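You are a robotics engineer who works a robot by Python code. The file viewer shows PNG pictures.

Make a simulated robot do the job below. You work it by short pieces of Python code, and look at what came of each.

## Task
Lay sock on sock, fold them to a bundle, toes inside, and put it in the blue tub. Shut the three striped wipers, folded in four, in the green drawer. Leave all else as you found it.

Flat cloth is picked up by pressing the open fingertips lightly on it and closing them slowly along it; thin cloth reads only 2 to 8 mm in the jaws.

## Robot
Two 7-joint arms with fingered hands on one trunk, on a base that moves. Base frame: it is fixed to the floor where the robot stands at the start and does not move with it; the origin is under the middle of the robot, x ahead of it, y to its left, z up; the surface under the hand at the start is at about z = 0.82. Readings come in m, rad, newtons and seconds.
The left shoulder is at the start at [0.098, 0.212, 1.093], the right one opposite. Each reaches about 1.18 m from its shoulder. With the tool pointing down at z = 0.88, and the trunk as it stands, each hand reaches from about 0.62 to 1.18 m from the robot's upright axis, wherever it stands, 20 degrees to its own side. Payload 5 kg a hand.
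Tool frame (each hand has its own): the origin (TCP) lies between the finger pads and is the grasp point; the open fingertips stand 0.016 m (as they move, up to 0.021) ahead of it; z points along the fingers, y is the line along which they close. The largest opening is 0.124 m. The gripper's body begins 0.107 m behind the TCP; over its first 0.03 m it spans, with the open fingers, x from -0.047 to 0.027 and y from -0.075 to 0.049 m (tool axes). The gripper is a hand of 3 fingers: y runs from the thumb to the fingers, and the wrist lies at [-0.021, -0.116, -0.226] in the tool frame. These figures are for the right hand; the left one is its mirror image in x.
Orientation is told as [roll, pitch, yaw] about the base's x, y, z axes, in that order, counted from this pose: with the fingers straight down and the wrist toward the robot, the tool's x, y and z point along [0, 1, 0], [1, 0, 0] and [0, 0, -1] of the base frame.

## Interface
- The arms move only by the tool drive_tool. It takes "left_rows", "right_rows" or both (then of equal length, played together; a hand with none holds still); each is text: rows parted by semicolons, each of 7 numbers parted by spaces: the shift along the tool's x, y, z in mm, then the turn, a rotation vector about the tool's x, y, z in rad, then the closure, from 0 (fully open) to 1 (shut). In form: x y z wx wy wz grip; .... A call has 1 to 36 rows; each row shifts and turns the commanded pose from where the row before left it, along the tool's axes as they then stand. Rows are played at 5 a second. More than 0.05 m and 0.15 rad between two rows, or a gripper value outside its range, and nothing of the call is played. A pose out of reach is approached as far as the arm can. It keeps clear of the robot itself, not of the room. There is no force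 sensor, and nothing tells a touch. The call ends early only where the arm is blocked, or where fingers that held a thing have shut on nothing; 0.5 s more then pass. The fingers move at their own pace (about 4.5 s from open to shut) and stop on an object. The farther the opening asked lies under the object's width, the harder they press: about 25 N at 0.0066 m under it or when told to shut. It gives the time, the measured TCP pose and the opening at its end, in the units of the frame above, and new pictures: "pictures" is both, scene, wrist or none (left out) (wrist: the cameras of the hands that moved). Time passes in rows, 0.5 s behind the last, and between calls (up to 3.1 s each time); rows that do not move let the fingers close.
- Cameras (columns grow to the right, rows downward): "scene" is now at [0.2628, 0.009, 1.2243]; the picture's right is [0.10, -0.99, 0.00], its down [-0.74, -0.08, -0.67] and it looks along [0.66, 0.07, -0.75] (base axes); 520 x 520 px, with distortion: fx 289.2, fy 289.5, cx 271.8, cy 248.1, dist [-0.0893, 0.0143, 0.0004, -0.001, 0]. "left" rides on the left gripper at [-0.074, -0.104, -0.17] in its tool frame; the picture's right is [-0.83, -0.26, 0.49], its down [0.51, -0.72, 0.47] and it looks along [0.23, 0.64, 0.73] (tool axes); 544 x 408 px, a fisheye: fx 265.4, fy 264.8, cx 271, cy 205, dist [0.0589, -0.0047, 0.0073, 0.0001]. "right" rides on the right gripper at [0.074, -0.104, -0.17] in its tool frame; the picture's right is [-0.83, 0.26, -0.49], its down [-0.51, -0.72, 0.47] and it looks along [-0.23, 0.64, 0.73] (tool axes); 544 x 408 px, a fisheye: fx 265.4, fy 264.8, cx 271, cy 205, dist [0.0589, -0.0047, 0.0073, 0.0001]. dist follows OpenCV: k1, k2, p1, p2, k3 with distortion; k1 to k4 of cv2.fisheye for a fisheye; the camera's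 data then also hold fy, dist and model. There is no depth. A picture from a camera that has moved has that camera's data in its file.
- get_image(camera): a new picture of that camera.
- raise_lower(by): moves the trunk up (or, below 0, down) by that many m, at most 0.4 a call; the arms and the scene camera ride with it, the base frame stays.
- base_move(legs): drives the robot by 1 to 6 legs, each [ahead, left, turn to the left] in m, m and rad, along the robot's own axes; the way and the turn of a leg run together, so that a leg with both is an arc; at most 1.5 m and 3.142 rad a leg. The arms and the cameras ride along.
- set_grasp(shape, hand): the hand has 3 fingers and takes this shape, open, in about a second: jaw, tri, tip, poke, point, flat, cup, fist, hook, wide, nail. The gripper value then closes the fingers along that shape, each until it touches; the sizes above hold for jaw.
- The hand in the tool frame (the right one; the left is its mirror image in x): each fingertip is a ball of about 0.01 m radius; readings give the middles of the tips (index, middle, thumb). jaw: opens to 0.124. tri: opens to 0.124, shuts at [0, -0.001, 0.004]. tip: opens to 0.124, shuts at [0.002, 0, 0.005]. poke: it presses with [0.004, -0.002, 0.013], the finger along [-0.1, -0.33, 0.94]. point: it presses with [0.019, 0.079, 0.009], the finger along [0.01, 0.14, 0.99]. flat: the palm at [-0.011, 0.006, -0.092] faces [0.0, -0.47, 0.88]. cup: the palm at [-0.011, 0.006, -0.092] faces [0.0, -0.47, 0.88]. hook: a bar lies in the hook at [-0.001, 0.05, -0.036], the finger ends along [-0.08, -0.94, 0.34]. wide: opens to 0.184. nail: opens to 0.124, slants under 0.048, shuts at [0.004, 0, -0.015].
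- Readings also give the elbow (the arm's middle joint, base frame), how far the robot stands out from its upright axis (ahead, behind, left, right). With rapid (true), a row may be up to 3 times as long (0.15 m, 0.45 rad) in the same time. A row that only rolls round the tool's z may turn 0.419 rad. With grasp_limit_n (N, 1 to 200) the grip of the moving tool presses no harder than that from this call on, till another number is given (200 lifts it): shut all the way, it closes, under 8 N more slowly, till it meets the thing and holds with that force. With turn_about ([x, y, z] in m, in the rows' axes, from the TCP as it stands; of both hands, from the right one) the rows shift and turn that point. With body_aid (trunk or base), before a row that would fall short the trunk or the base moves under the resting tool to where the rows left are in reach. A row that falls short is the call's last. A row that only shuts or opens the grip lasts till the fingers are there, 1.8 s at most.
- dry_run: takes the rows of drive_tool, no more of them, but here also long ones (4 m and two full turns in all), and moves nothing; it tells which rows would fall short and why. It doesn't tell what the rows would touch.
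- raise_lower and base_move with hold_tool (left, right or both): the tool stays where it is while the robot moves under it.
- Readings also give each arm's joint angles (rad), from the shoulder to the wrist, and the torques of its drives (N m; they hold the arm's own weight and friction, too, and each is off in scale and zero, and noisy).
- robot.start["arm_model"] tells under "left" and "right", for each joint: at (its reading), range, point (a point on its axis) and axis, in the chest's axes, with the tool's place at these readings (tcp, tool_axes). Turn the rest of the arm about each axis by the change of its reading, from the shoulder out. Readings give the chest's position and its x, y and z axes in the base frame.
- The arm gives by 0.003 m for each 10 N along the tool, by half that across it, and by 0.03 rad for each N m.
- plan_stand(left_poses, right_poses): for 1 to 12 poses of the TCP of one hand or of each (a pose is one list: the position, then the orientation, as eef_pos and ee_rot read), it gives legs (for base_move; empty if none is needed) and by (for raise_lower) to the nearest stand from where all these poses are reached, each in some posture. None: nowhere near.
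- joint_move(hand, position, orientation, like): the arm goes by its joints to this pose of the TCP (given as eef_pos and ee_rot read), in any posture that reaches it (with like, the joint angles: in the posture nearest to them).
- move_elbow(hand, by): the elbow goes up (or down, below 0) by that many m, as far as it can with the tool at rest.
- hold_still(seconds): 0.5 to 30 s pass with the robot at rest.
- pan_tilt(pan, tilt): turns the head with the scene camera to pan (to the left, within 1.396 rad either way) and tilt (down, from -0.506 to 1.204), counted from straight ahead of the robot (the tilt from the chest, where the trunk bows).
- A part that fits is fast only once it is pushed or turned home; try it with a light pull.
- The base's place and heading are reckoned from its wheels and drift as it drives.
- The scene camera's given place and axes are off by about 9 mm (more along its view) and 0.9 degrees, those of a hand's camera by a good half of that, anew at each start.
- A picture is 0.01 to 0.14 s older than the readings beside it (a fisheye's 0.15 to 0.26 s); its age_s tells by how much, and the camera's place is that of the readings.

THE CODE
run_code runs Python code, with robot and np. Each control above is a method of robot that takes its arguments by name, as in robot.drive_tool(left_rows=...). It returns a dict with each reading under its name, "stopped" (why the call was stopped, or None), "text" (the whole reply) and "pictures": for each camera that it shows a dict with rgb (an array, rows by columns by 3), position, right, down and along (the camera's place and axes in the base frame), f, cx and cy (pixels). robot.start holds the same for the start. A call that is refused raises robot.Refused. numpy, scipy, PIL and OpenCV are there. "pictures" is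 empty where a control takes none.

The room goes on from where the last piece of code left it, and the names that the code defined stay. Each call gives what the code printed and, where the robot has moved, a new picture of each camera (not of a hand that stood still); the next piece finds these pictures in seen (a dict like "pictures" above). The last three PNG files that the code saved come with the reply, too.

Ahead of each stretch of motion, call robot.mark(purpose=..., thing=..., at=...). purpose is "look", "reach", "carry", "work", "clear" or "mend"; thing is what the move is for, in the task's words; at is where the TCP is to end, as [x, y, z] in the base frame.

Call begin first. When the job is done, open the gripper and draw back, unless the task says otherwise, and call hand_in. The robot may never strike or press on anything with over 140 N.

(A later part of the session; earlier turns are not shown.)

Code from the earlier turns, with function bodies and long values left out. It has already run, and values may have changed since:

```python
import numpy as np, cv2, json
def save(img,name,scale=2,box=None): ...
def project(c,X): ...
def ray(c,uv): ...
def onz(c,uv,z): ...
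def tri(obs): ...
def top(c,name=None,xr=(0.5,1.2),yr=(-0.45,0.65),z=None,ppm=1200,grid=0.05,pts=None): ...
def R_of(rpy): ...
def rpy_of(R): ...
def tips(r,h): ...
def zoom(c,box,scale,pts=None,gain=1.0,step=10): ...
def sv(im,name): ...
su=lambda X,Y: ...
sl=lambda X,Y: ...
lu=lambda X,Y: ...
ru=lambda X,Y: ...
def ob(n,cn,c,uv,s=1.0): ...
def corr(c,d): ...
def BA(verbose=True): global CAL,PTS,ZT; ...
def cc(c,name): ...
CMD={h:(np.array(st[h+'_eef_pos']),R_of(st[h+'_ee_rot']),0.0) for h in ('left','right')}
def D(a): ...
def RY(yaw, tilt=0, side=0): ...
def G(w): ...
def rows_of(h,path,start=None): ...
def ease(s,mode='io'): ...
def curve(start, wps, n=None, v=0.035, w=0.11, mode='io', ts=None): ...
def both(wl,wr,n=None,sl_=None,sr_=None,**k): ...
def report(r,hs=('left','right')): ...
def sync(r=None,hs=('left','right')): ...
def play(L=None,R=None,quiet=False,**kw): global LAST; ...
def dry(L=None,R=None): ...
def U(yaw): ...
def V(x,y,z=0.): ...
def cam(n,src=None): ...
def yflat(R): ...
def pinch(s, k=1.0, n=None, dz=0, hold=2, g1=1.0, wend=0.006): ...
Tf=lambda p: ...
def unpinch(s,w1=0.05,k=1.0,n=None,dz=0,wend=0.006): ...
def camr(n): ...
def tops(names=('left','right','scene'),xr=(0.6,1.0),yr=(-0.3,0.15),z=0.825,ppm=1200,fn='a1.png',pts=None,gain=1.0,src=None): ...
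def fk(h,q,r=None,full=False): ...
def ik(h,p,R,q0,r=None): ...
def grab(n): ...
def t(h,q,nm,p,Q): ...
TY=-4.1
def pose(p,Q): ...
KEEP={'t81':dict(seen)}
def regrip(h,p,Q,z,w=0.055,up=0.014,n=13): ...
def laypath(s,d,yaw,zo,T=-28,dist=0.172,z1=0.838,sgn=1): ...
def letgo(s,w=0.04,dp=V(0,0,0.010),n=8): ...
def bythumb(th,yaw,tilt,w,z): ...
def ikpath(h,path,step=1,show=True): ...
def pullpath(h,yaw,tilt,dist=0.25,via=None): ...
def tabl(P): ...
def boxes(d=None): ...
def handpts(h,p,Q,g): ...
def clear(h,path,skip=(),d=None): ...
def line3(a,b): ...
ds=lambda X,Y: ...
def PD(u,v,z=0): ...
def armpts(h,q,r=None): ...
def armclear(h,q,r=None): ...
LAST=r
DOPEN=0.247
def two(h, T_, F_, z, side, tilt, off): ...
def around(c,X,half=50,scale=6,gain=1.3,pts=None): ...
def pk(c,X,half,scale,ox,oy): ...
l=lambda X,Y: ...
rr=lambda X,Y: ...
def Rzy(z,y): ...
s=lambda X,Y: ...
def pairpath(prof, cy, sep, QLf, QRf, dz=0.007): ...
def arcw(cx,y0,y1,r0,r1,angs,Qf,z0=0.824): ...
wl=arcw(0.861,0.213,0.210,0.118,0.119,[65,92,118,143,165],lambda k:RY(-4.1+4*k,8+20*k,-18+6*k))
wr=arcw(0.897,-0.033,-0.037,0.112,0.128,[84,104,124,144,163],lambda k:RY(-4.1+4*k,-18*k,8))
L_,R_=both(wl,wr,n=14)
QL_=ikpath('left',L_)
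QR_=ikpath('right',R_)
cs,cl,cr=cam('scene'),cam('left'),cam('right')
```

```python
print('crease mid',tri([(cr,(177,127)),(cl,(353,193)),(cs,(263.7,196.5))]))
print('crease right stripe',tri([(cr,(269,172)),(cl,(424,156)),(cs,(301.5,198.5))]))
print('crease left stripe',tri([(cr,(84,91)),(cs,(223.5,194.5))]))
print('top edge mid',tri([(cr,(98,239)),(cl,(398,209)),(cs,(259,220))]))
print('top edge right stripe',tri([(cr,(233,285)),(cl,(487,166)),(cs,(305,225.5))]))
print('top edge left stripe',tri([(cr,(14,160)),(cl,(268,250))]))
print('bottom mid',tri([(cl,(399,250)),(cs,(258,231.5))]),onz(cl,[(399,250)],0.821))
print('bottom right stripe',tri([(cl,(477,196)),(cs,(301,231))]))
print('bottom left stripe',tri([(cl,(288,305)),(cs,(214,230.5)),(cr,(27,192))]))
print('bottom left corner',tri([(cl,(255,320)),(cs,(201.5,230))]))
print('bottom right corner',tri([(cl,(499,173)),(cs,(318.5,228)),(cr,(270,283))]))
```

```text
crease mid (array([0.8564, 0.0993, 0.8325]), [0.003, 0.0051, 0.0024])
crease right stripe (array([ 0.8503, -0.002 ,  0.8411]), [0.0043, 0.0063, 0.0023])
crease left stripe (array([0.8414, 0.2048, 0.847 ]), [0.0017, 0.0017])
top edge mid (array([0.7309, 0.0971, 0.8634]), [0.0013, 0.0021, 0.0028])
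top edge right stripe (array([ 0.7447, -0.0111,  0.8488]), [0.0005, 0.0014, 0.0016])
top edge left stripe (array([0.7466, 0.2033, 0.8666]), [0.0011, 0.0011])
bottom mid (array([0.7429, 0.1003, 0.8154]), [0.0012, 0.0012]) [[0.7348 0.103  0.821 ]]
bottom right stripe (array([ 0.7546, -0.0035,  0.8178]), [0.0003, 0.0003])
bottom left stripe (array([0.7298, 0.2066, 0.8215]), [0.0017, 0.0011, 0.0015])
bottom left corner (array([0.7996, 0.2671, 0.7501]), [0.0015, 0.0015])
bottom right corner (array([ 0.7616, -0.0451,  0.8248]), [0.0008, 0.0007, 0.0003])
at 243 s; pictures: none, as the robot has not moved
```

```python
wl=[(V(0.785,0.210,0.912),RY(0,24,-13),None),(V(0.835,0.211,0.938),RY(-1,16,-15),None),(V(0.868,0.211,0.932),RY(-1,14,-15),None),(V(0.820,0.210,0.908),RY(0,20,-13),None),(V(0.783,0.209,0.877),RY(0,25,-12),None),(V(0.752,0.208,0.847),RY(0,28,-12),None)]
wr=[(V(0.815,-0.035,0.915),RY(0,-15,8),None),(V(0.872,-0.034,0.938),RY(0,-12,8),None),(V(0.912,-0.032,0.925),RY(0,-12,8),None),(V(0.874,-0.031,0.905),RY(0,-20,8),None),(V(0.845,-0.031,0.880),RY(0,-26,8),None),(V(0.818,-0.031,0.853),RY(0,-30,8),None)]
L_,R_=both(wl,wr,n=20,ts=[1.1,1,0.9,1,0.9,0.9])
print([round(np.linalg.norm(a[0]-b[0]),3) for a,b in zip(L_,R_)])
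QL_=ikpath('left',L_);QR_=ikpath('right',R_)
print(clear('left',L_)['table'],clear('right',R_)['table'])
robot.mark(purpose='mend',thing='purple striped wiper: even the first fold',at=[0.752,0.208,0.847])
play(L_,R_)
```

```text
[np.float64(0.248), np.float64(0.248), np.float64(0.247), np.float64(0.247), np.float64(0.247), np.float64(0.247), np.float64(0.248), np.float64(0.248), np.float64(0.248), np.float64(0.247), np.float64(0.247), np.float64(0.247), np.float64(0.247), np.float64(0.247), np.float64(0.248), np.float64(0.248), np.float64(0.248), np.float64(0.248), np.float64(0.248), np.float64(0.248)]
  min [ 1.08  0.87 -0.88  1.79  0.17 -1.    0.86] max [ 1.49  1.02 -0.81  2.14  0.79 -0.87  1.22] err 0.0
  min [ 1.99  0.45 -1.58  1.3  -1.91  1.2  -2.2 ] max [ 2.09  0.61 -1.54  1.68 -1.69  1.35 -1.96] err 0.0
(0.01, 19, 2) (0.013, 19, 1)
l t=247.8 [0.7527 0.2077 0.8477] err mm [ 0.7 -0.3  0.7] rot 0.007 w 0.0 tipz [0.8485 0.8422 0.8404] tq [28.95, 24.16, 15.94, 6.31]
r t=247.8 [ 0.8166 -0.0298  0.8541] err mm [-1.4  1.2  1.1] rot 0.003 w 0.0 tipz [0.8507 0.8448 0.8535] tq [45.06, -0.39, 16.92, 4.47]
at 248 s; pictures: scene, right, left
```

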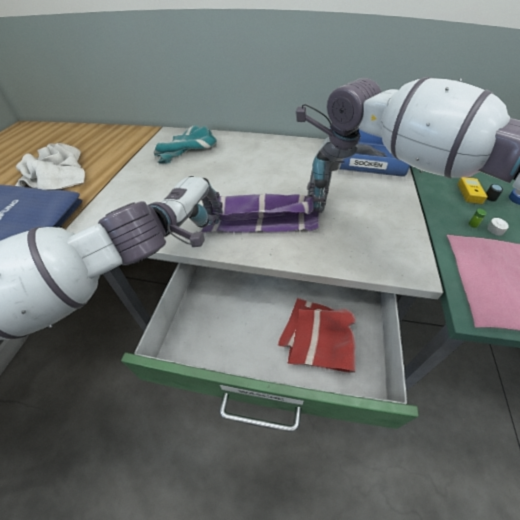

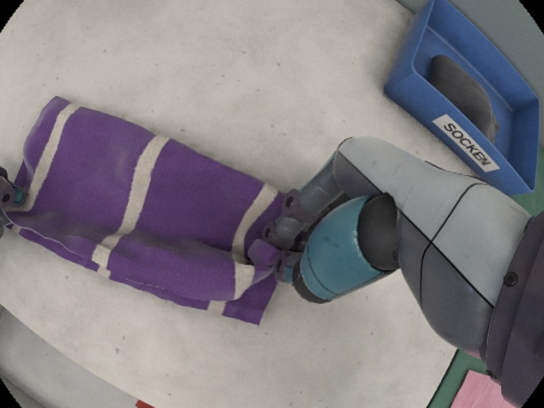

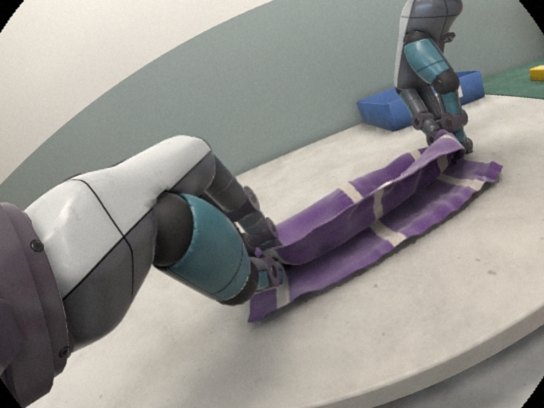

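```python
cs,cl,cr=cam('scene'),cam('left'),cam('right')
sv(np.hstack([zoom(cr,(0,80,330,340),3,gain=1.4)]),'a1.png')
sv(np.hstack([zoom(cl,(220,110,520,340),3,gain=1.4)]),'a2.png')
sv(zoom(cs,(180,170,350,250),7,gain=1.2),'a3.png')
```

```text
at 248 s; pictures: a1.png, a2.png, a3.png
```

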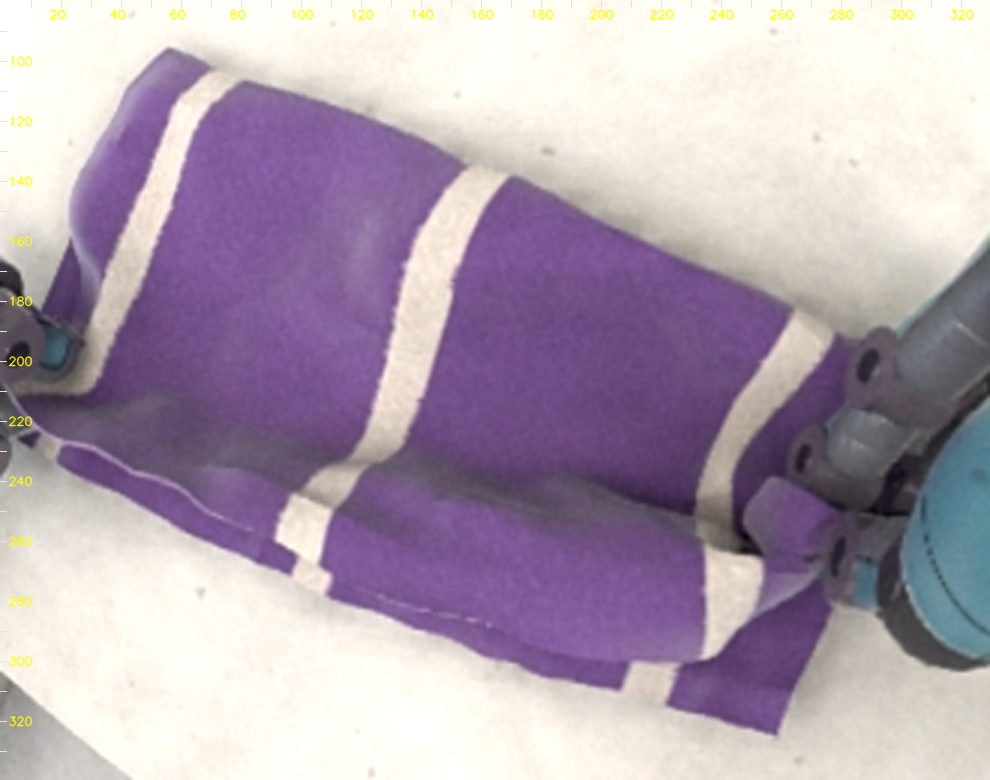

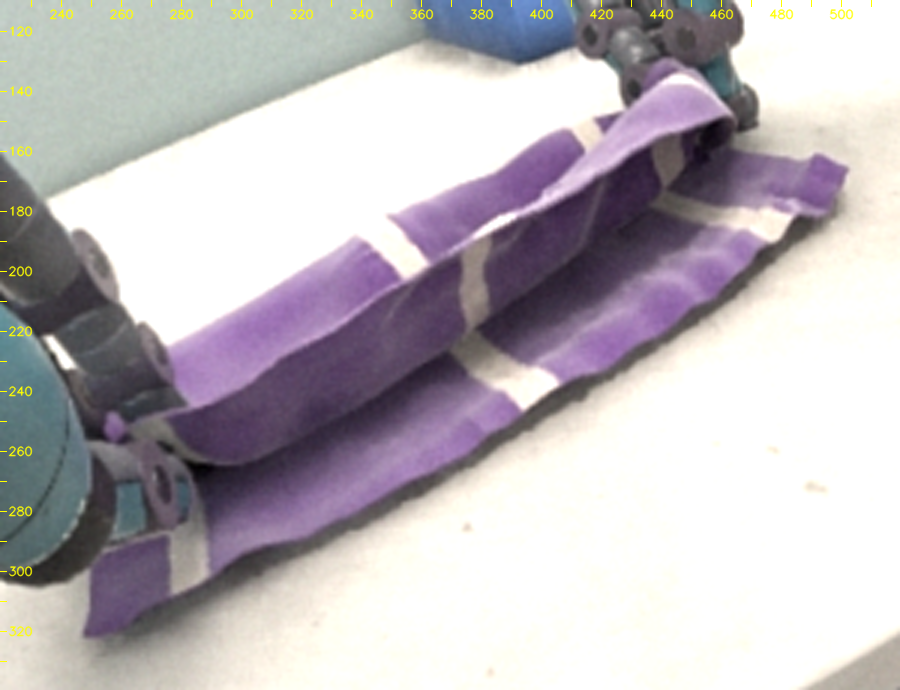

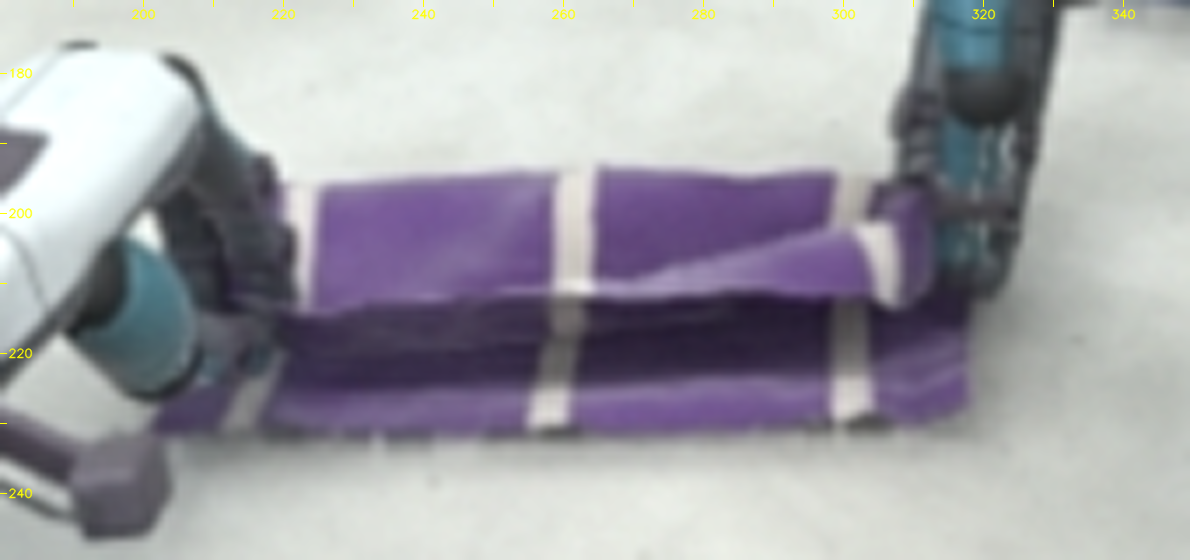

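```python
print('crease mid',tri([(cr,(163,136)),(cl,(343,185)),(cs,(262,193.5))]))
print('crease right stripe',tri([(cr,(272,186)),(cl,(414,151)),(cs,(301,194))]))
print('crease left stripe',tri([(cr,(76,104)),(cs,(222.5,196))]))
print('top edge mid',tri([(cr,(99,264)),(cl,(380,188)),(cs,(261,211.5))]))
print('valley mid',tri([(cr,(126,230)),(cl,(376,220))]))
print('valley right',tri([(cr,(238,258)),(cl,(441,175))]))
print('ridge right',tri([(cr,(244,266)),(cl,(445,135)),(cs,(304,202))]))
print('top edge right stripe',tri([(cr,(242,293)),(cs,(307,213.5))]))
print('top edge left stripe',tri([(cr,(3,210)),(cl,(268,249))]))
print('bottom mid',tri([(cl,(399,241)),(cs,(258,230.5)),(cr,(103,275))]))
print('bottom right stripe',tri([(cl,(480,186)),(cs,(301,229.5)),(cr,(214,312))]))
print('bottom left stripe',tri([(cl,(283,305)),(cs,(213.5,230.5)),(cr,(14,231))]))
print('bottom right corner',tri([(cl,(502,166)),(cs,(318,228)),(cr,(259,324))]))
```

```text
crease mid (array([0.8712, 0.1043, 0.8333]), [0.0023, 0.004, 0.0018])
crease right stripe (array([ 0.8736, -0.0014,  0.8367]), [0.0025, 0.0057, 0.0035])
crease left stripe (array([0.8657, 0.2147, 0.821 ]), [0.0001, 0.0001])
top edge mid (array([0.7595, 0.095 , 0.8654]), [0.0021, 0.0027, 0.0018])
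valley mid (array([0.7839, 0.0997, 0.8218]), [0.0005, 0.0005])
valley right (array([ 0.8079, -0.0003,  0.8215]), [0.0023, 0.0023])
ridge right (array([ 0.8047, -0.0059,  0.8665]), [0.0022, 0.003, 0.0012])
top edge right stripe (array([ 0.7843, -0.0145,  0.8497]), [0.0003, 0.0003])
top edge left stripe (array([0.7491, 0.1994, 0.8608]), [0.0004, 0.0004])
bottom mid (array([0.738 , 0.1002, 0.825 ]), [0.0006, 0.0009, 0.0005])
bottom right stripe (array([ 0.7534, -0.0034,  0.8244]), [0.0002, 0.0002, 0.0001])
bottom left stripe (array([0.7255, 0.2058, 0.8254]), [0.0022, 0.0013, 0.0015])
bottom right corner (array([ 0.7601, -0.0442,  0.8275]), [0.0001, 0.0003, 0.0002])
at 248 s; pictures: none, as the robot has not moved
```

```python
wl=[(V(0.741,0.208,0.845),RY(0,18,-9),G(0.018)),(V(0.718,0.209,0.841),RY(0,7,-4),G(0.042)),(V(0.700,0.210,0.840),RY(0,4,-3),G(0.05)),(V(0.690,0.215,0.875),RY(0,6,-6),G(0.055))]
wr=[(V(0.806,-0.032,0.856),RY(0,-27,8),G(0.018)),(V(0.782,-0.034,0.858),RY(0,-20,6),G(0.042)),(V(0.762,-0.036,0.860),RY(0,-14,5),G(0.05)),(V(0.752,-0.045,0.895),RY(0,-8,5),G(0.055))]
L_,R_=both(wl,wr,n=15,ts=[1.2,1.4,0.8,0.8],mode='lin')
QL_=ikpath('left',L_);QR_=ikpath('right',R_)
print(clear('left',L_),clear('right',R_)['table'],armclear('left',QL_[-1]))
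robot.mark(purpose='clear',thing='purple striped wiper: let go of the folded edge',at=[0.69,0.215,0.875])
play(L_,R_);
```

```text
min [ 1.14  0.97 -0.94  2.12  0.22 -1.31  1.04] max [ 1.33  1.03 -0.86  2.2   0.67 -0.9   1.22] err 0.0
  min [ 1.99  0.49 -1.6   1.38 -2.1   1.27 -2.17] max [ 2.04  0.68 -1.55  1.88 -1.71  1.34 -1.83] err 0.0
{'front': (0.182, 0, 10), 'handle': (0.286, 0, 11), 'table': (0.004, 6, 2), 'sideL': (0.073, 11, 2), 'sideR': (0.396, 0, 11)} (0.012, 7, 1) {'front': (0.283, 5), 'handle': (0.415, 7), 'table': (0.28, 8), 'sideL': (0.296, 6), 'sideR': (0.555, 8)}
l t=251.5 [0.6908 0.2153 0.875 ] err mm [0.8 0.3 0. ] rot 0.007 w 0.0525 tipz [0.8751 0.8727 0.867 ] tq [30.91, 19.18, 15.51, 5.19]
r t=251.5 [ 0.7501 -0.0431  0.8964] err mm [-1.9  1.9  1.4] rot 0.007 w 0.0516 tipz [0.8871 0.8853 0.8975] tq [37.08, -0.41, 16.84, 4.23]
at 251 s; pictures: scene, right, left
```

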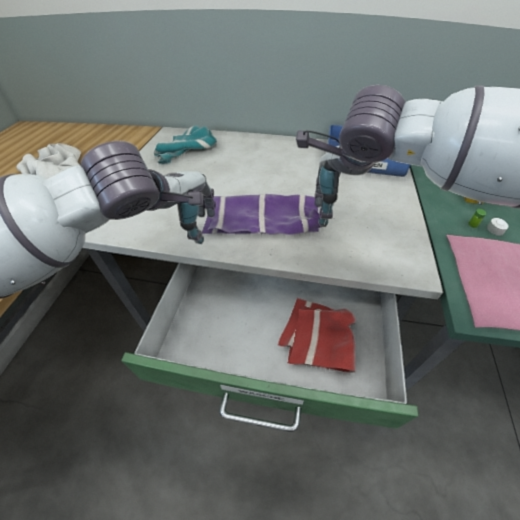

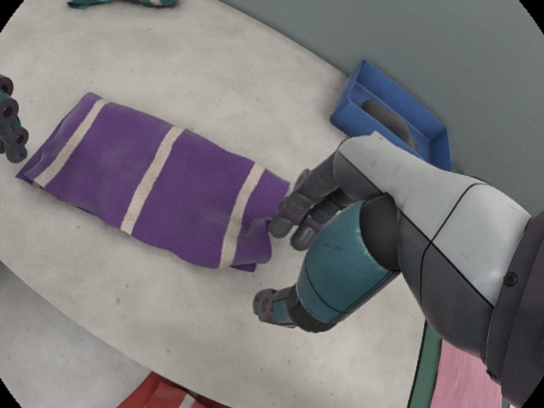

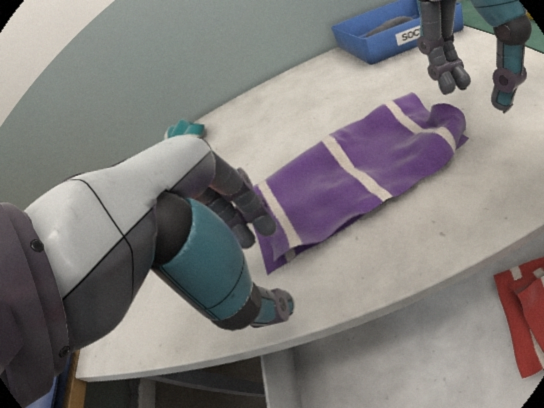

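```python
cs,cl,cr=cam('scene'),cam('left'),cam('right')
sv(np.hstack([zoom(cr,(0,70,330,300),4,gain=1.5)]),'a1.png')
sv(np.hstack([zoom(cl,(230,70,490,290),4,gain=1.4)]),'a2.png')
tops(('right','left','scene'),xr=(0.66,0.94),yr=(-0.1,0.3),z=0.825,ppm=1400,fn='a3.png',gain=1.2)
```

```text
at 251 s; pictures: a1.png, a2.png, a3.png
```

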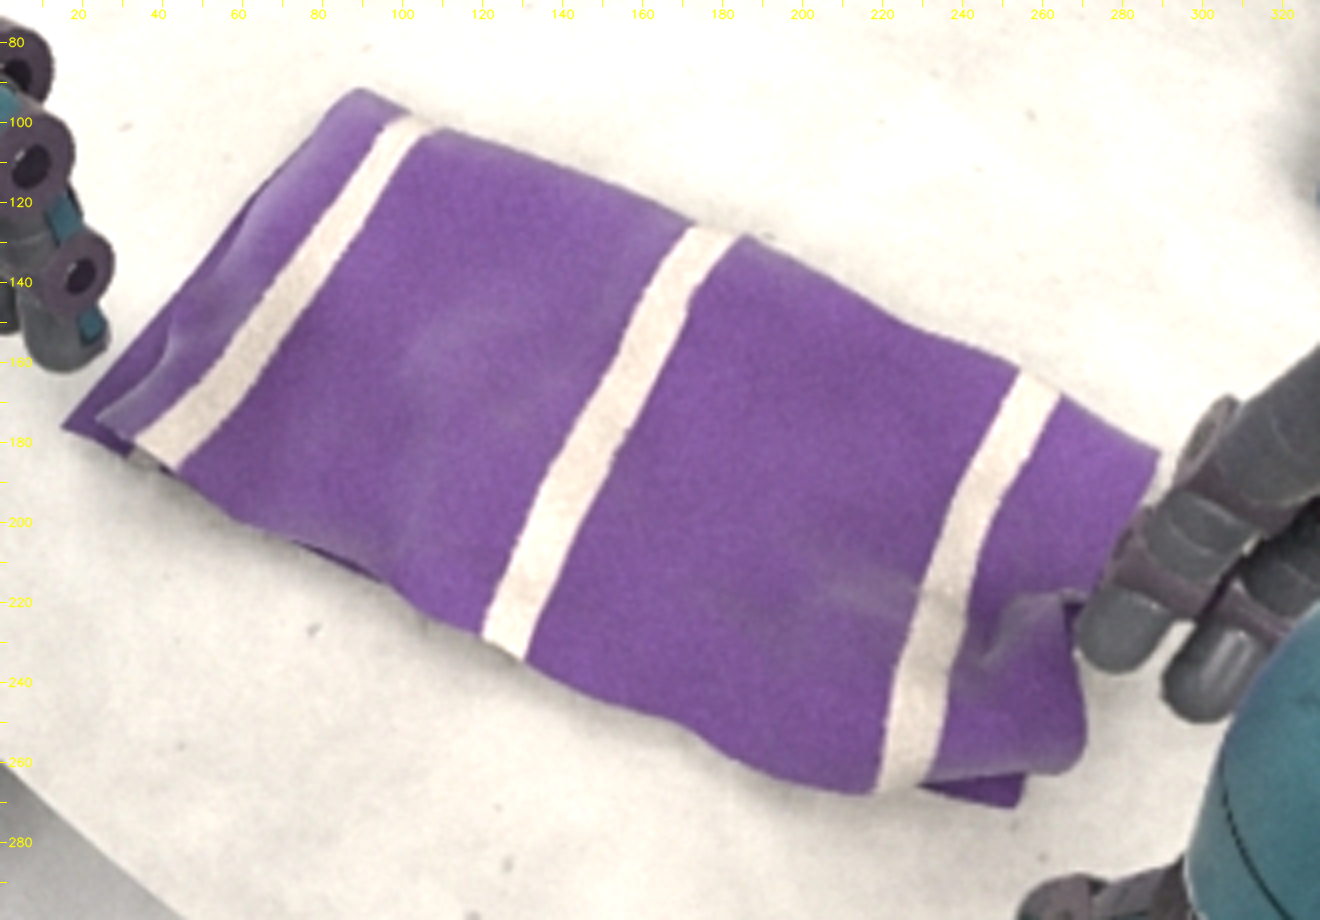

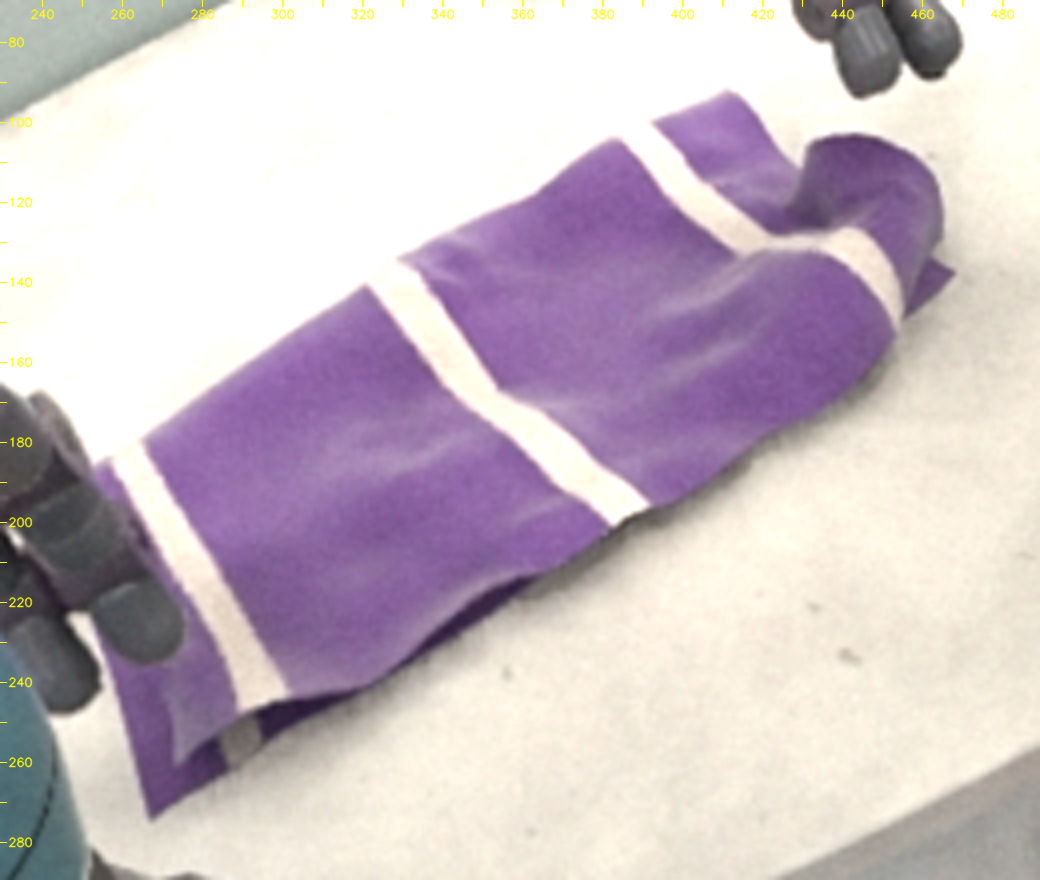

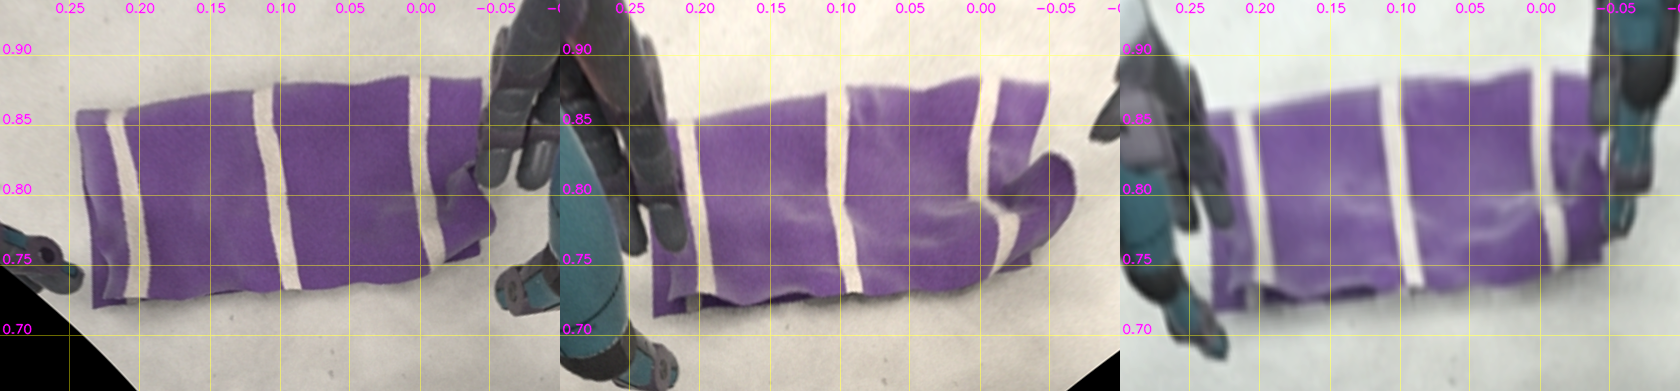

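```python
sv(zoom(cs,(265,285,375,385),9,gain=1.3),'a1.png')
top(cs,'a2.png',xr=(0.38,0.70),yr=(-0.26,0.32),z=0.70,ppm=2000)
print(DOPEN)
print([ (k,type(v)) for k,v in KEEP.items()] if isinstance(KEEP,dict) else len(KEEP))
```

```text
0.247
[('t81', <class 'dict'>), ('t116', <class 'dict'>), ('drawer', <class 'dict'>)]
at 251 s; pictures: a1.png, a2.png
```

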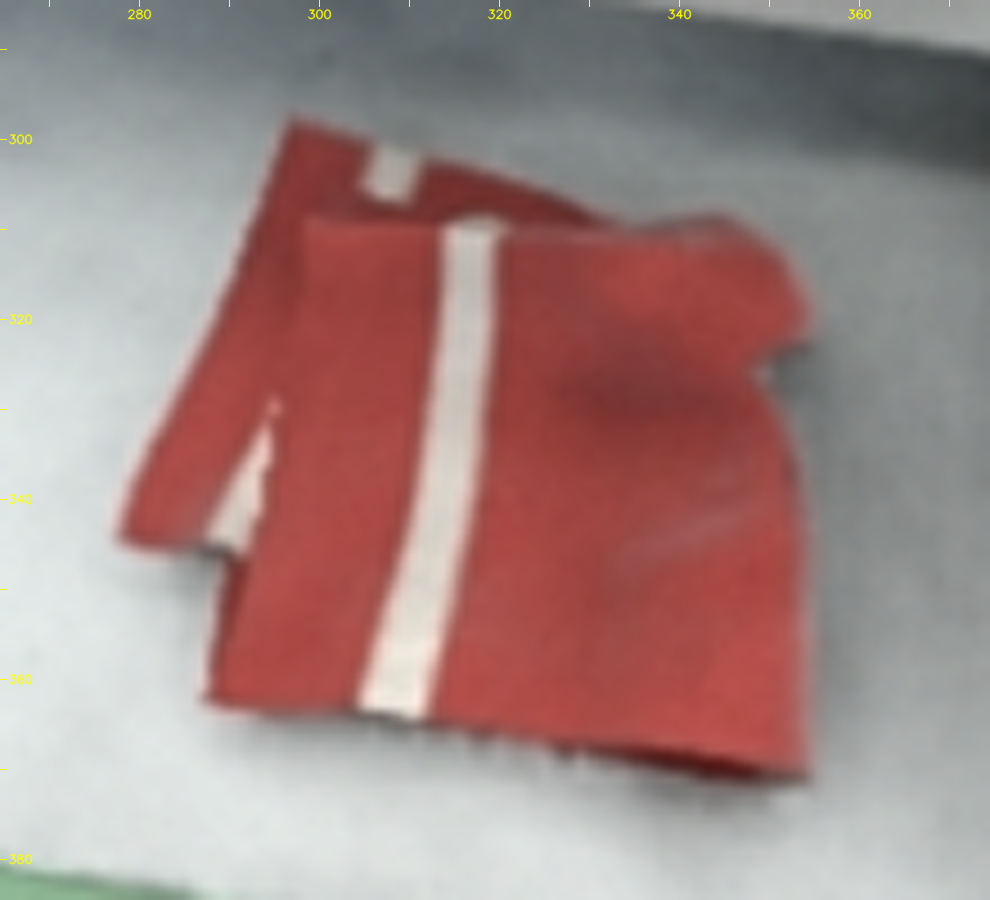

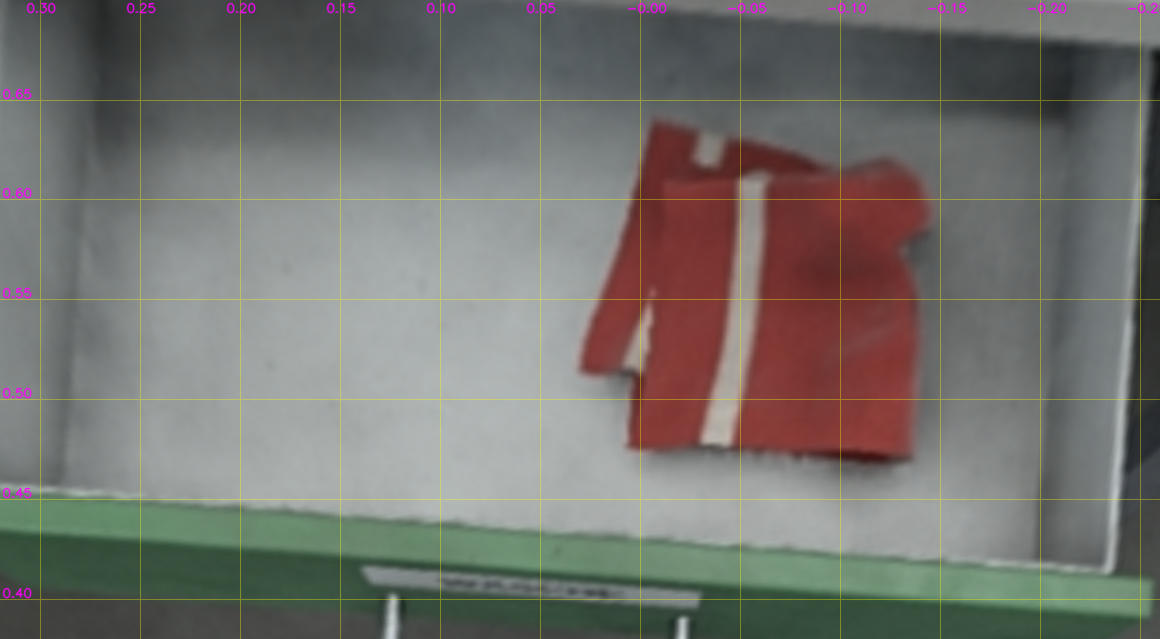

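```python
print(CMD['left'][0],CMD['right'][0],LAST['time'])
cs,cl,cr=grab('scene'),grab('left'),grab('right')
# centre stripe of purple
for nm,a,b in [('far',(179,127),(327,137)),('near',(125,231),(387,199))]:
    print(nm,tri([(cr,a),(cl,b)]),onz(cr,[a],0.826),onz(cl,[b],0.826))
print('mid',onz(cr,[(150,176)],0.825),onz(cl,[(351,169)],0.825))
QRd=RY(TY,1.3)
wr=[(V(0.66,-0.06,0.895),RY(-2,-4,3),None),(V(0.565,-0.08,0.86),RY(TY,0,0),None),(V(0.535,-0.085,0.78),QRd,None),(V(0.532,-0.085,0.722),QRd,G(0.055))]
R_=curve(CMD['right'],wr)
Rs=curve(R_[-1],[(V(0.532,-0.085,0.712),None,None),(V(0.528,-0.145,0.712),None,None)],n=8)
Q_=ikpath('right',R_+Rs);print(len(R_),clear('right',R_+Rs));print(armclear('right',Q_[len(R_)]),armclear('right',Q_[-1]))
dry(None,R_+Rs);
```

```text
[0.69  0.215 0.875] [ 0.752 -0.045  0.895] 251.5
far (array([0.864 , 0.1046, 0.8361]), [0.004, 0.004]) [[0.876  0.1113 0.826 ]] [[0.8724 0.1004 0.826 ]]
near (array([0.7331, 0.0904, 0.8236]), [0.0014, 0.0014]) [[0.7337 0.0907 0.826 ]] [[0.7299 0.0904 0.826 ]]
mid [[0.7995 0.1023 0.825 ]] [[0.7941 0.1017 0.825 ]]
  min [ 1.77  0.7  -1.93  1.95 -2.86  1.3  -1.77] max [ 2.05  0.94 -1.61  2.43 -2.13  1.57 -1.31] err 0.0
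10 {'front': (0.056, 9, 7), 'handle': (0.097, 11, 7), 'table': (0.007, 7, 4), 'sideL': (0.283, 11, 11), 'sideR': (0.03, 17, 1)}
{'front': (0.151, 8), 'handle': (0.227, 8), 'table': (0.238, 8), 'sideL': (0.414, 8), 'sideR': (0.181, 7)} {'front': (0.148, 8), 'handle': (0.25, 8), 'table': (0.236, 8), 'sideL': (0.469, 8), 'sideR': (0.163, 8)}
every row is in reach
right fingertips at the last pose, as now bent (base frame): [[0.565, -0.138, 0.709], [0.562, -0.162, 0.709], [0.489, -0.142, 0.708]]
at 251 s; pictures: scene
```

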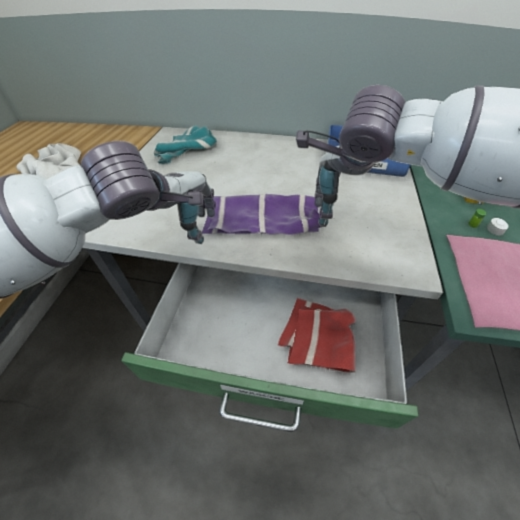

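```python
for yaw in (-25,-4,15,30,45):
    QRd=RY(yaw,1.3)
    wr=[(V(0.65,-0.06,0.897),RY(yaw*0.4,-4,3),None),(V(0.55,-0.078,0.865),RY(yaw*0.8,0,0),None),(V(0.527,-0.085,0.78),QRd,None),(V(0.527,-0.085,0.722),QRd,G(0.045))]
    R_=curve(CMD['right'],wr)
    Rs=curve(R_[-1],[(V(0.527,-0.085,0.712),None,None),(V(0.523,-0.145,0.712),None,None)],n=8)
    print(yaw);Q_=ikpath('right',R_+Rs);print(len(R_),clear('right',R_+Rs));print(armclear('right',Q_[len(R_)]),armclear('right',Q_[-1]))
```

```text
-25
  min [ 1.78  0.67 -1.95  1.94 -2.74  1.32 -1.75] max [ 2.05  0.82 -1.61  2.43 -2.13  1.83 -0.96] err 0.0
11 {'front': (0.057, 16, 7), 'handle': (0.091, 12, 7), 'table': (0.019, 8, 4), 'sideL': (0.252, 12, 11), 'sideR': (0.012, 18, 4)}
{'front': (0.151, 8), 'handle': (0.218, 8), 'table': (0.241, 6), 'sideL': (0.374, 8), 'sideR': (0.192, 6)} {'front': (0.148, 8), 'handle': (0.23, 8), 'table': (0.24, 8), 'sideL': (0.428, 8), 'sideR': (0.178, 7)}
-4
  min [ 1.76  0.7  -1.97  1.94 -2.86  1.3  -1.78] max [ 2.05  0.93 -1.61  2.46 -2.13  1.59 -1.3 ] err 0.0
11 {'front': (0.053, 10, 7), 'handle': (0.095, 12, 7), 'table': (0.014, 8, 4), 'sideL': (0.283, 12, 11), 'sideR': (0.03, 18, 1)}
{'front': (0.151, 8), 'handle': (0.227, 8), 'table': (0.242, 8), 'sideL': (0.415, 8), 'sideR': (0.181, 7)} {'front': (0.148, 8), 'handle': (0.25, 8), 'table': (0.241, 8), 'sideL': (0.47, 8), 'sideR': (0.163, 8)}
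15
  min [ 1.69  0.7  -1.88  1.94 -2.86  1.12 -1.81] max [ 2.05  1.05 -1.61  2.46 -2.12  1.37 -1.63] err 0.0
11 {'front': (0.056, 10, 7), 'handle': (0.106, 12, 7), 'table': (0.016, 8, 4), 'sideL': (0.32, 12, 11), 'sideR': (0.017, 18, 7)}
{'front': (0.152, 8), 'handle': (0.243, 8), 'table': (0.23, 8), 'sideL': (0.45, 8), 'sideR': (0.172, 8)} {'front': (0.149, 8), 'handle': (0.273, 8), 'table': (0.229, 8), 'sideL': (0.506, 8), 'sideR': (0.16, 8)}
30
  min [ 1.73  0.71 -1.87  1.94 -2.78  0.88 -2.  ] max [ 2.05  1.1  -1.61  2.44 -2.12  1.27 -1.83] err 0.0
11 {'front': (0.063, 18, 7), 'handle': (0.118, 12, 7), 'table': (0.021, 8, 4), 'sideL': (0.313, 11, 4), 'sideR': (0.004, 18, 7)}
{'front': (0.156, 8), 'handle': (0.259, 8), 'table': (0.214, 8), 'sideL': (0.474, 8), 'sideR': (0.165, 8)} {'front': (0.153, 8), 'handle': (0.293, 8), 'table': (0.213, 8), 'sideL': (0.531, 8), 'sideR': (0.161, 8)}
45
  min [ 1.75  0.71 -1.87  1.94 -2.62  0.68 -2.37] max [ 2.05  1.13 -1.61  2.41 -2.11  1.26 -1.85] err 0.0
11 {'front': (0.071, 18, 11), 'handle': (0.131, 11, 6), 'table': (0.031, 9, 4), 'sideL': (0.301, 10, 4), 'sideR': (-0.006, 18, 7)}
{'front': (0.164, 8), 'handle': (0.277, 8), 'table': (0.194, 8), 'sideL': (0.493, 8), 'sideR': (0.163, 8)} {'front': (0.164, 8), 'handle': (0.312, 8), 'table': (0.192, 8), 'sideL': (0.55, 8), 'sideR': (0.165, 8)}
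at 251 s; pictures: none, as the robot has not moved
```

```python
QRd=RY(-18,1.3);QP=RY(-85,0.6)
wr=[(V(0.65,-0.055,0.897),RY(-7,-4,3),None),(V(0.548,-0.07,0.865),RY(-14,0,0),None),(V(0.523,-0.075,0.78),QRd,None),(V(0.523,-0.075,0.724),QRd,G(0.045))]
wl=[(V(0.76,0.15,0.888),RY(-50,3,-2),None),(V(0.801,0.102,0.852),QP,G(0.055))]
L_,R_=both(wl,wr,n=15)
Ql_=ikpath('left',L_);Q_=ikpath('right',R_);print(clear('right',R_),clear('left',L_),armclear('left',Ql_[-1]))
robot.mark(purpose='reach',thing='red wiper (to make room) and purple wiper (centre stripe)',at=[0.801,0.102,0.852])
play(L_,R_);
```

```text
min [ 1.34  0.62 -0.99  1.44  0.7  -1.32 -0.84] max [ 1.61  1.03 -0.89  2.18  1.61 -1.08  1.  ] err 0.0
  min [ 1.79  0.68 -1.91  1.92 -2.71  1.3  -1.78] max [ 2.05  0.75 -1.61  2.44 -2.12  1.77 -1.06] err 0.0
{'front': (0.05, 13, 7), 'handle': (0.091, 14, 7), 'table': (0.021, 12, 4), 'sideL': (0.257, 14, 11), 'sideR': (0.088, 14, 4)} {'front': (0.237, 0, 6), 'handle': (0.306, 0, 2), 'table': (0.018, 14, 0), 'sideL': (0.099, 0, 2), 'sideR': (0.319, 14, 3)} {'front': (0.268, 1), 'handle': (0.427, 10), 'table': (0.222, 4), 'sideL': (0.272, 3), 'sideR': (0.559, 8)}
l t=255.0 [0.8019 0.1016 0.8515] err mm [ 0.9 -0.4 -0.5] rot 0.004 w 0.0528 tipz [0.8469 0.847  0.8473] tq [47.97, 8.91, 16.45, 5.99]
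r t=255.0 [ 0.5226 -0.0733  0.7249] err mm [-0.4  1.7  0.9] rot 0.003 w 0.0455 tipz [0.7218 0.7198 0.721 ] tq [27.76, 2.84, 12.12, 11.17]
at 255 s; pictures: scene, right, left
```

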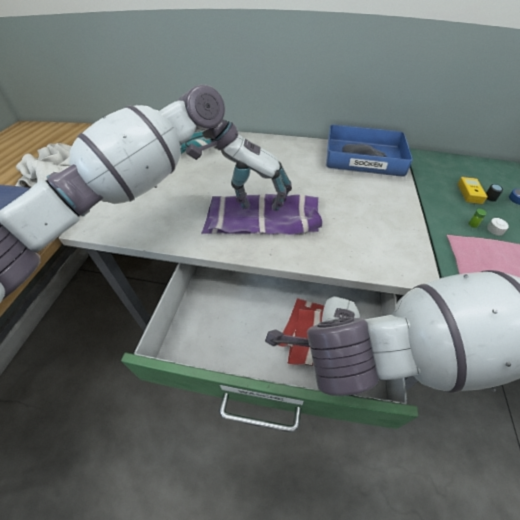

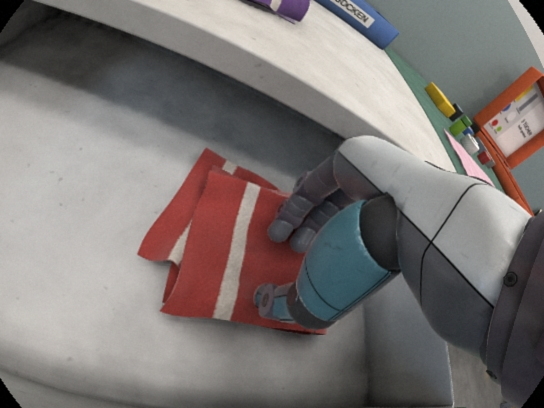

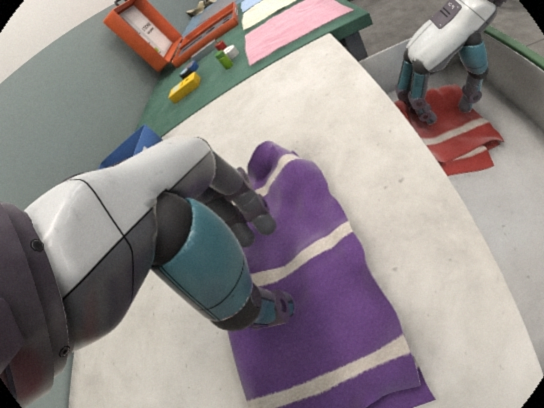

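```python
cs,cl,cr=cam('scene'),cam('left'),cam('right')
P=CMD['left'][0];tp=tips(LAST,'left');print(tp)
tops(('left','scene'),xr=(0.68,0.92),yr=(-0.08,0.28),z=0.8245,ppm=2200,fn='a1.png',pts=[P,*tp],gain=1.2)
sv(np.hstack([zoom(cr,(120,130,340,350),4,gain=1.4),zoom(cl,(390,70,510,190),7,gain=1.4)[:840].repeat(1,0) if False else cv2.resize(zoom(cl,(390,70,510,190),7,gain=1.4),(880,880))]),'a2.png')
```

```text
[[0.7962 0.0641 0.8469]
 [0.8208 0.0659 0.847 ]
 [0.7988 0.1396 0.8473]]
at 255 s; pictures: a1.png, a2.png
```

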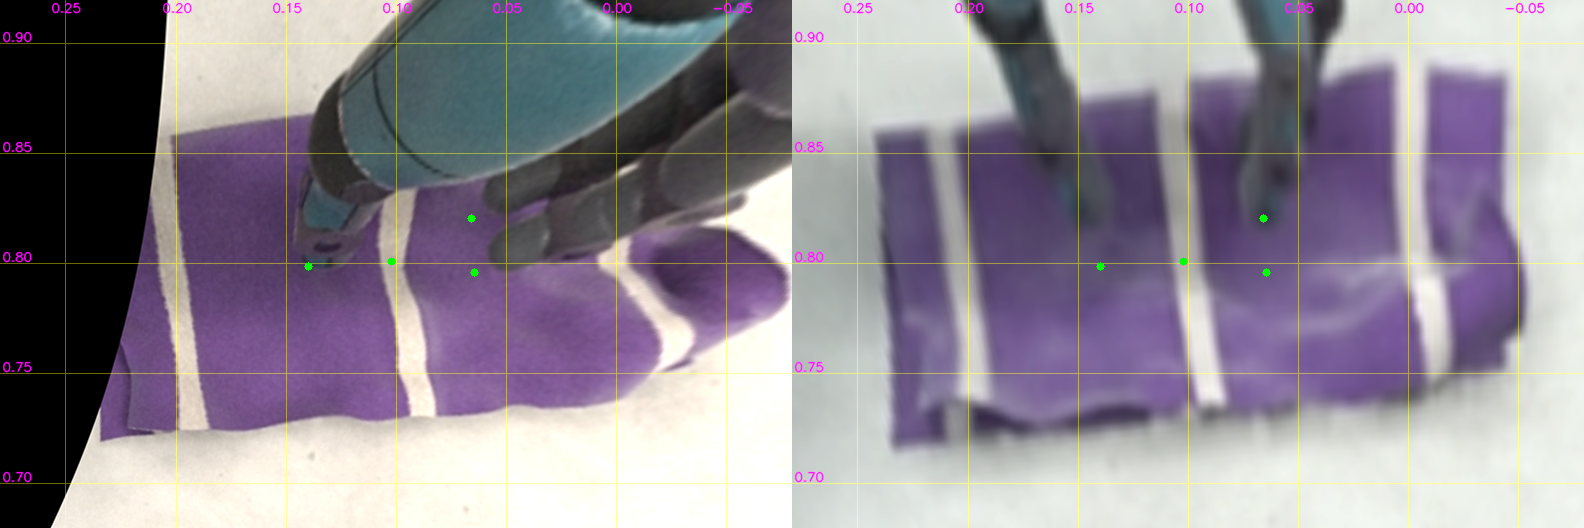

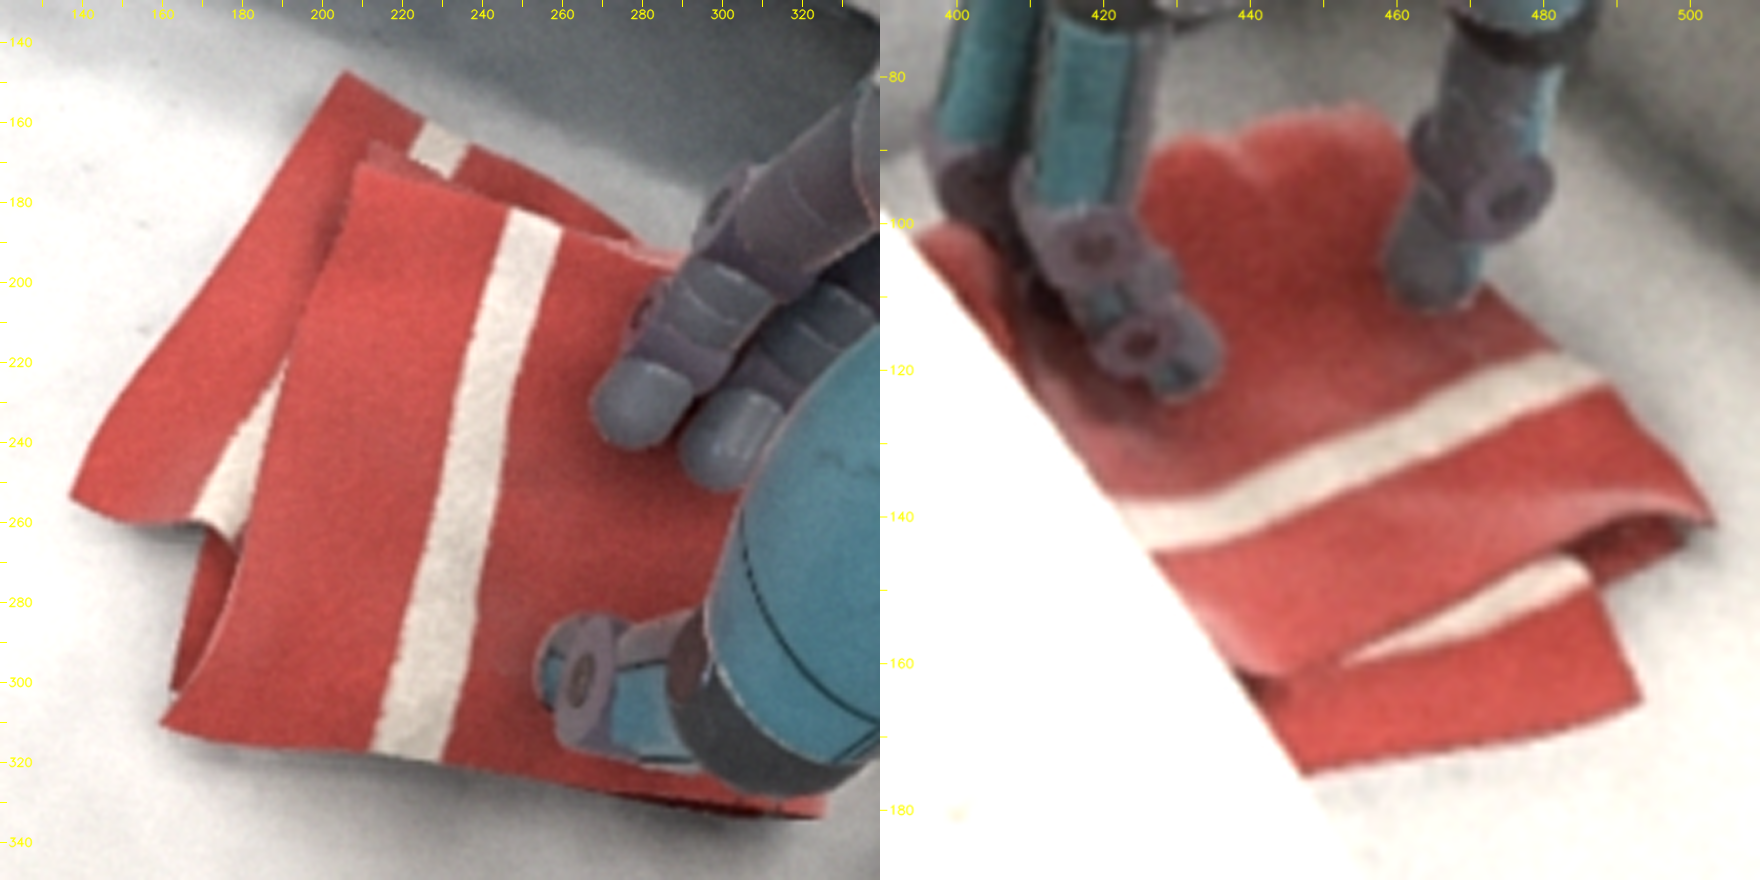

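```python
L_,R_=both([(V(0.801,0.1025,0.8255),None,None)],[(V(0.523,-0.075,0.7105),None,None)],n=3)
r=play(L_,R_)
eL=r['left_eef_pos'][2]-CMD['left'][0][2];eR=r['right_eef_pos'][2]-CMD['right'][0][2];print(eL,eR)
```

```text
l t=256.0 [0.802  0.102  0.8309] err mm [ 1.  -0.5  5.4] rot 0.011 w 0.0534 tipz [0.8261 0.8262 0.828 ] tq [39.27, 9.47, 11.0, 4.75]
r t=256.0 [ 0.5217 -0.0736  0.7135] err mm [-1.3  1.4  3. ] rot 0.004 w 0.0458 tipz [0.7104 0.7083 0.7096] tq [25.41, 2.42, 10.56, 10.57]
0.00539999999999996 0.0030000000000000027
at 256 s; pictures: scene, right, left
```

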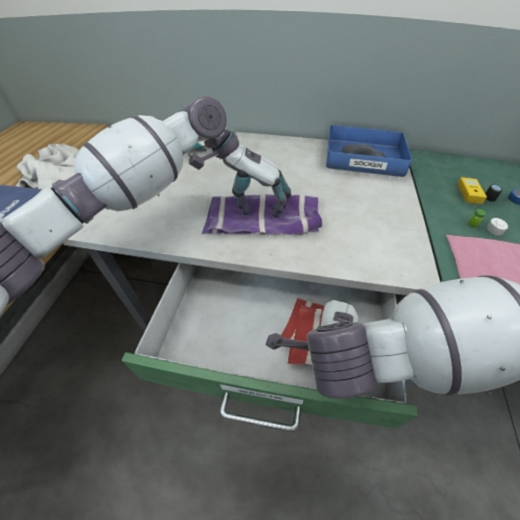

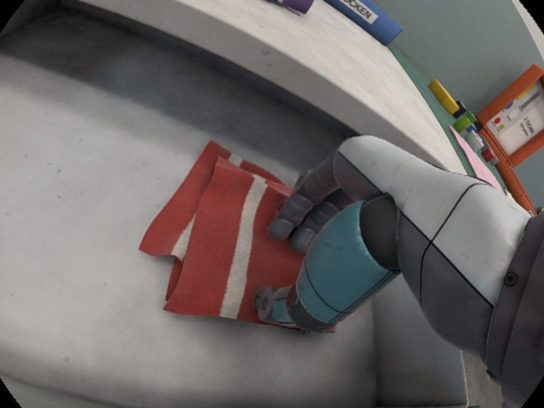

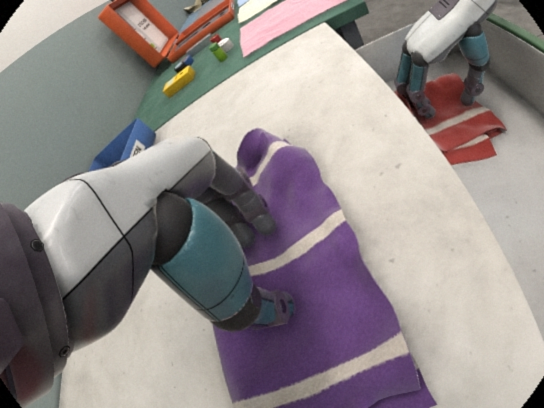

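```python
L_=pinch(CMD['left'],k=0,n=14,hold=2)
a=[(V(0.523,-0.075,0.7085),QRd,G(0.045))]
a+=curve(a[-1],[(V(0.521,-0.137,0.7085),None,None)],n=8)
a+=curve(a[-1],[(V(0.521,-0.137,0.73),None,None),(V(0.521,-0.139,0.80),None,None)],n=7,mode='lin',ts=[1,1.5])
R_=a;print(len(L_),len(R_),clear('right',R_))
robot.mark(purpose='work',thing='red wiper: slide to the right; purple wiper: pinch at the centre stripe',at=[0.521,-0.137,0.7085])
play(L_,R_);
```

```text
16 16 {'front': (0.05, 0, 7), 'handle': (0.083, 0, 7), 'table': (0.02, 11, 4), 'sideL': (0.25, 0, 11), 'sideR': (0.026, 8, 4)}
l t=259.7 [0.802  0.1021 0.8294] err mm [ 1.  -0.4  3.9] rot 0.004 w 0.0104 tipz [0.8255 0.8269 0.8289] tq [42.14, 9.08, 12.35, 4.7]
r t=259.7 [ 0.5198 -0.1385  0.8012] err mm [-1.2  0.5  1.2] rot 0.006 w 0.0447 tipz [0.7979 0.7965 0.7965] tq [24.84, 1.55, 12.49, 9.41]
at 260 s; pictures: scene, right, left
```

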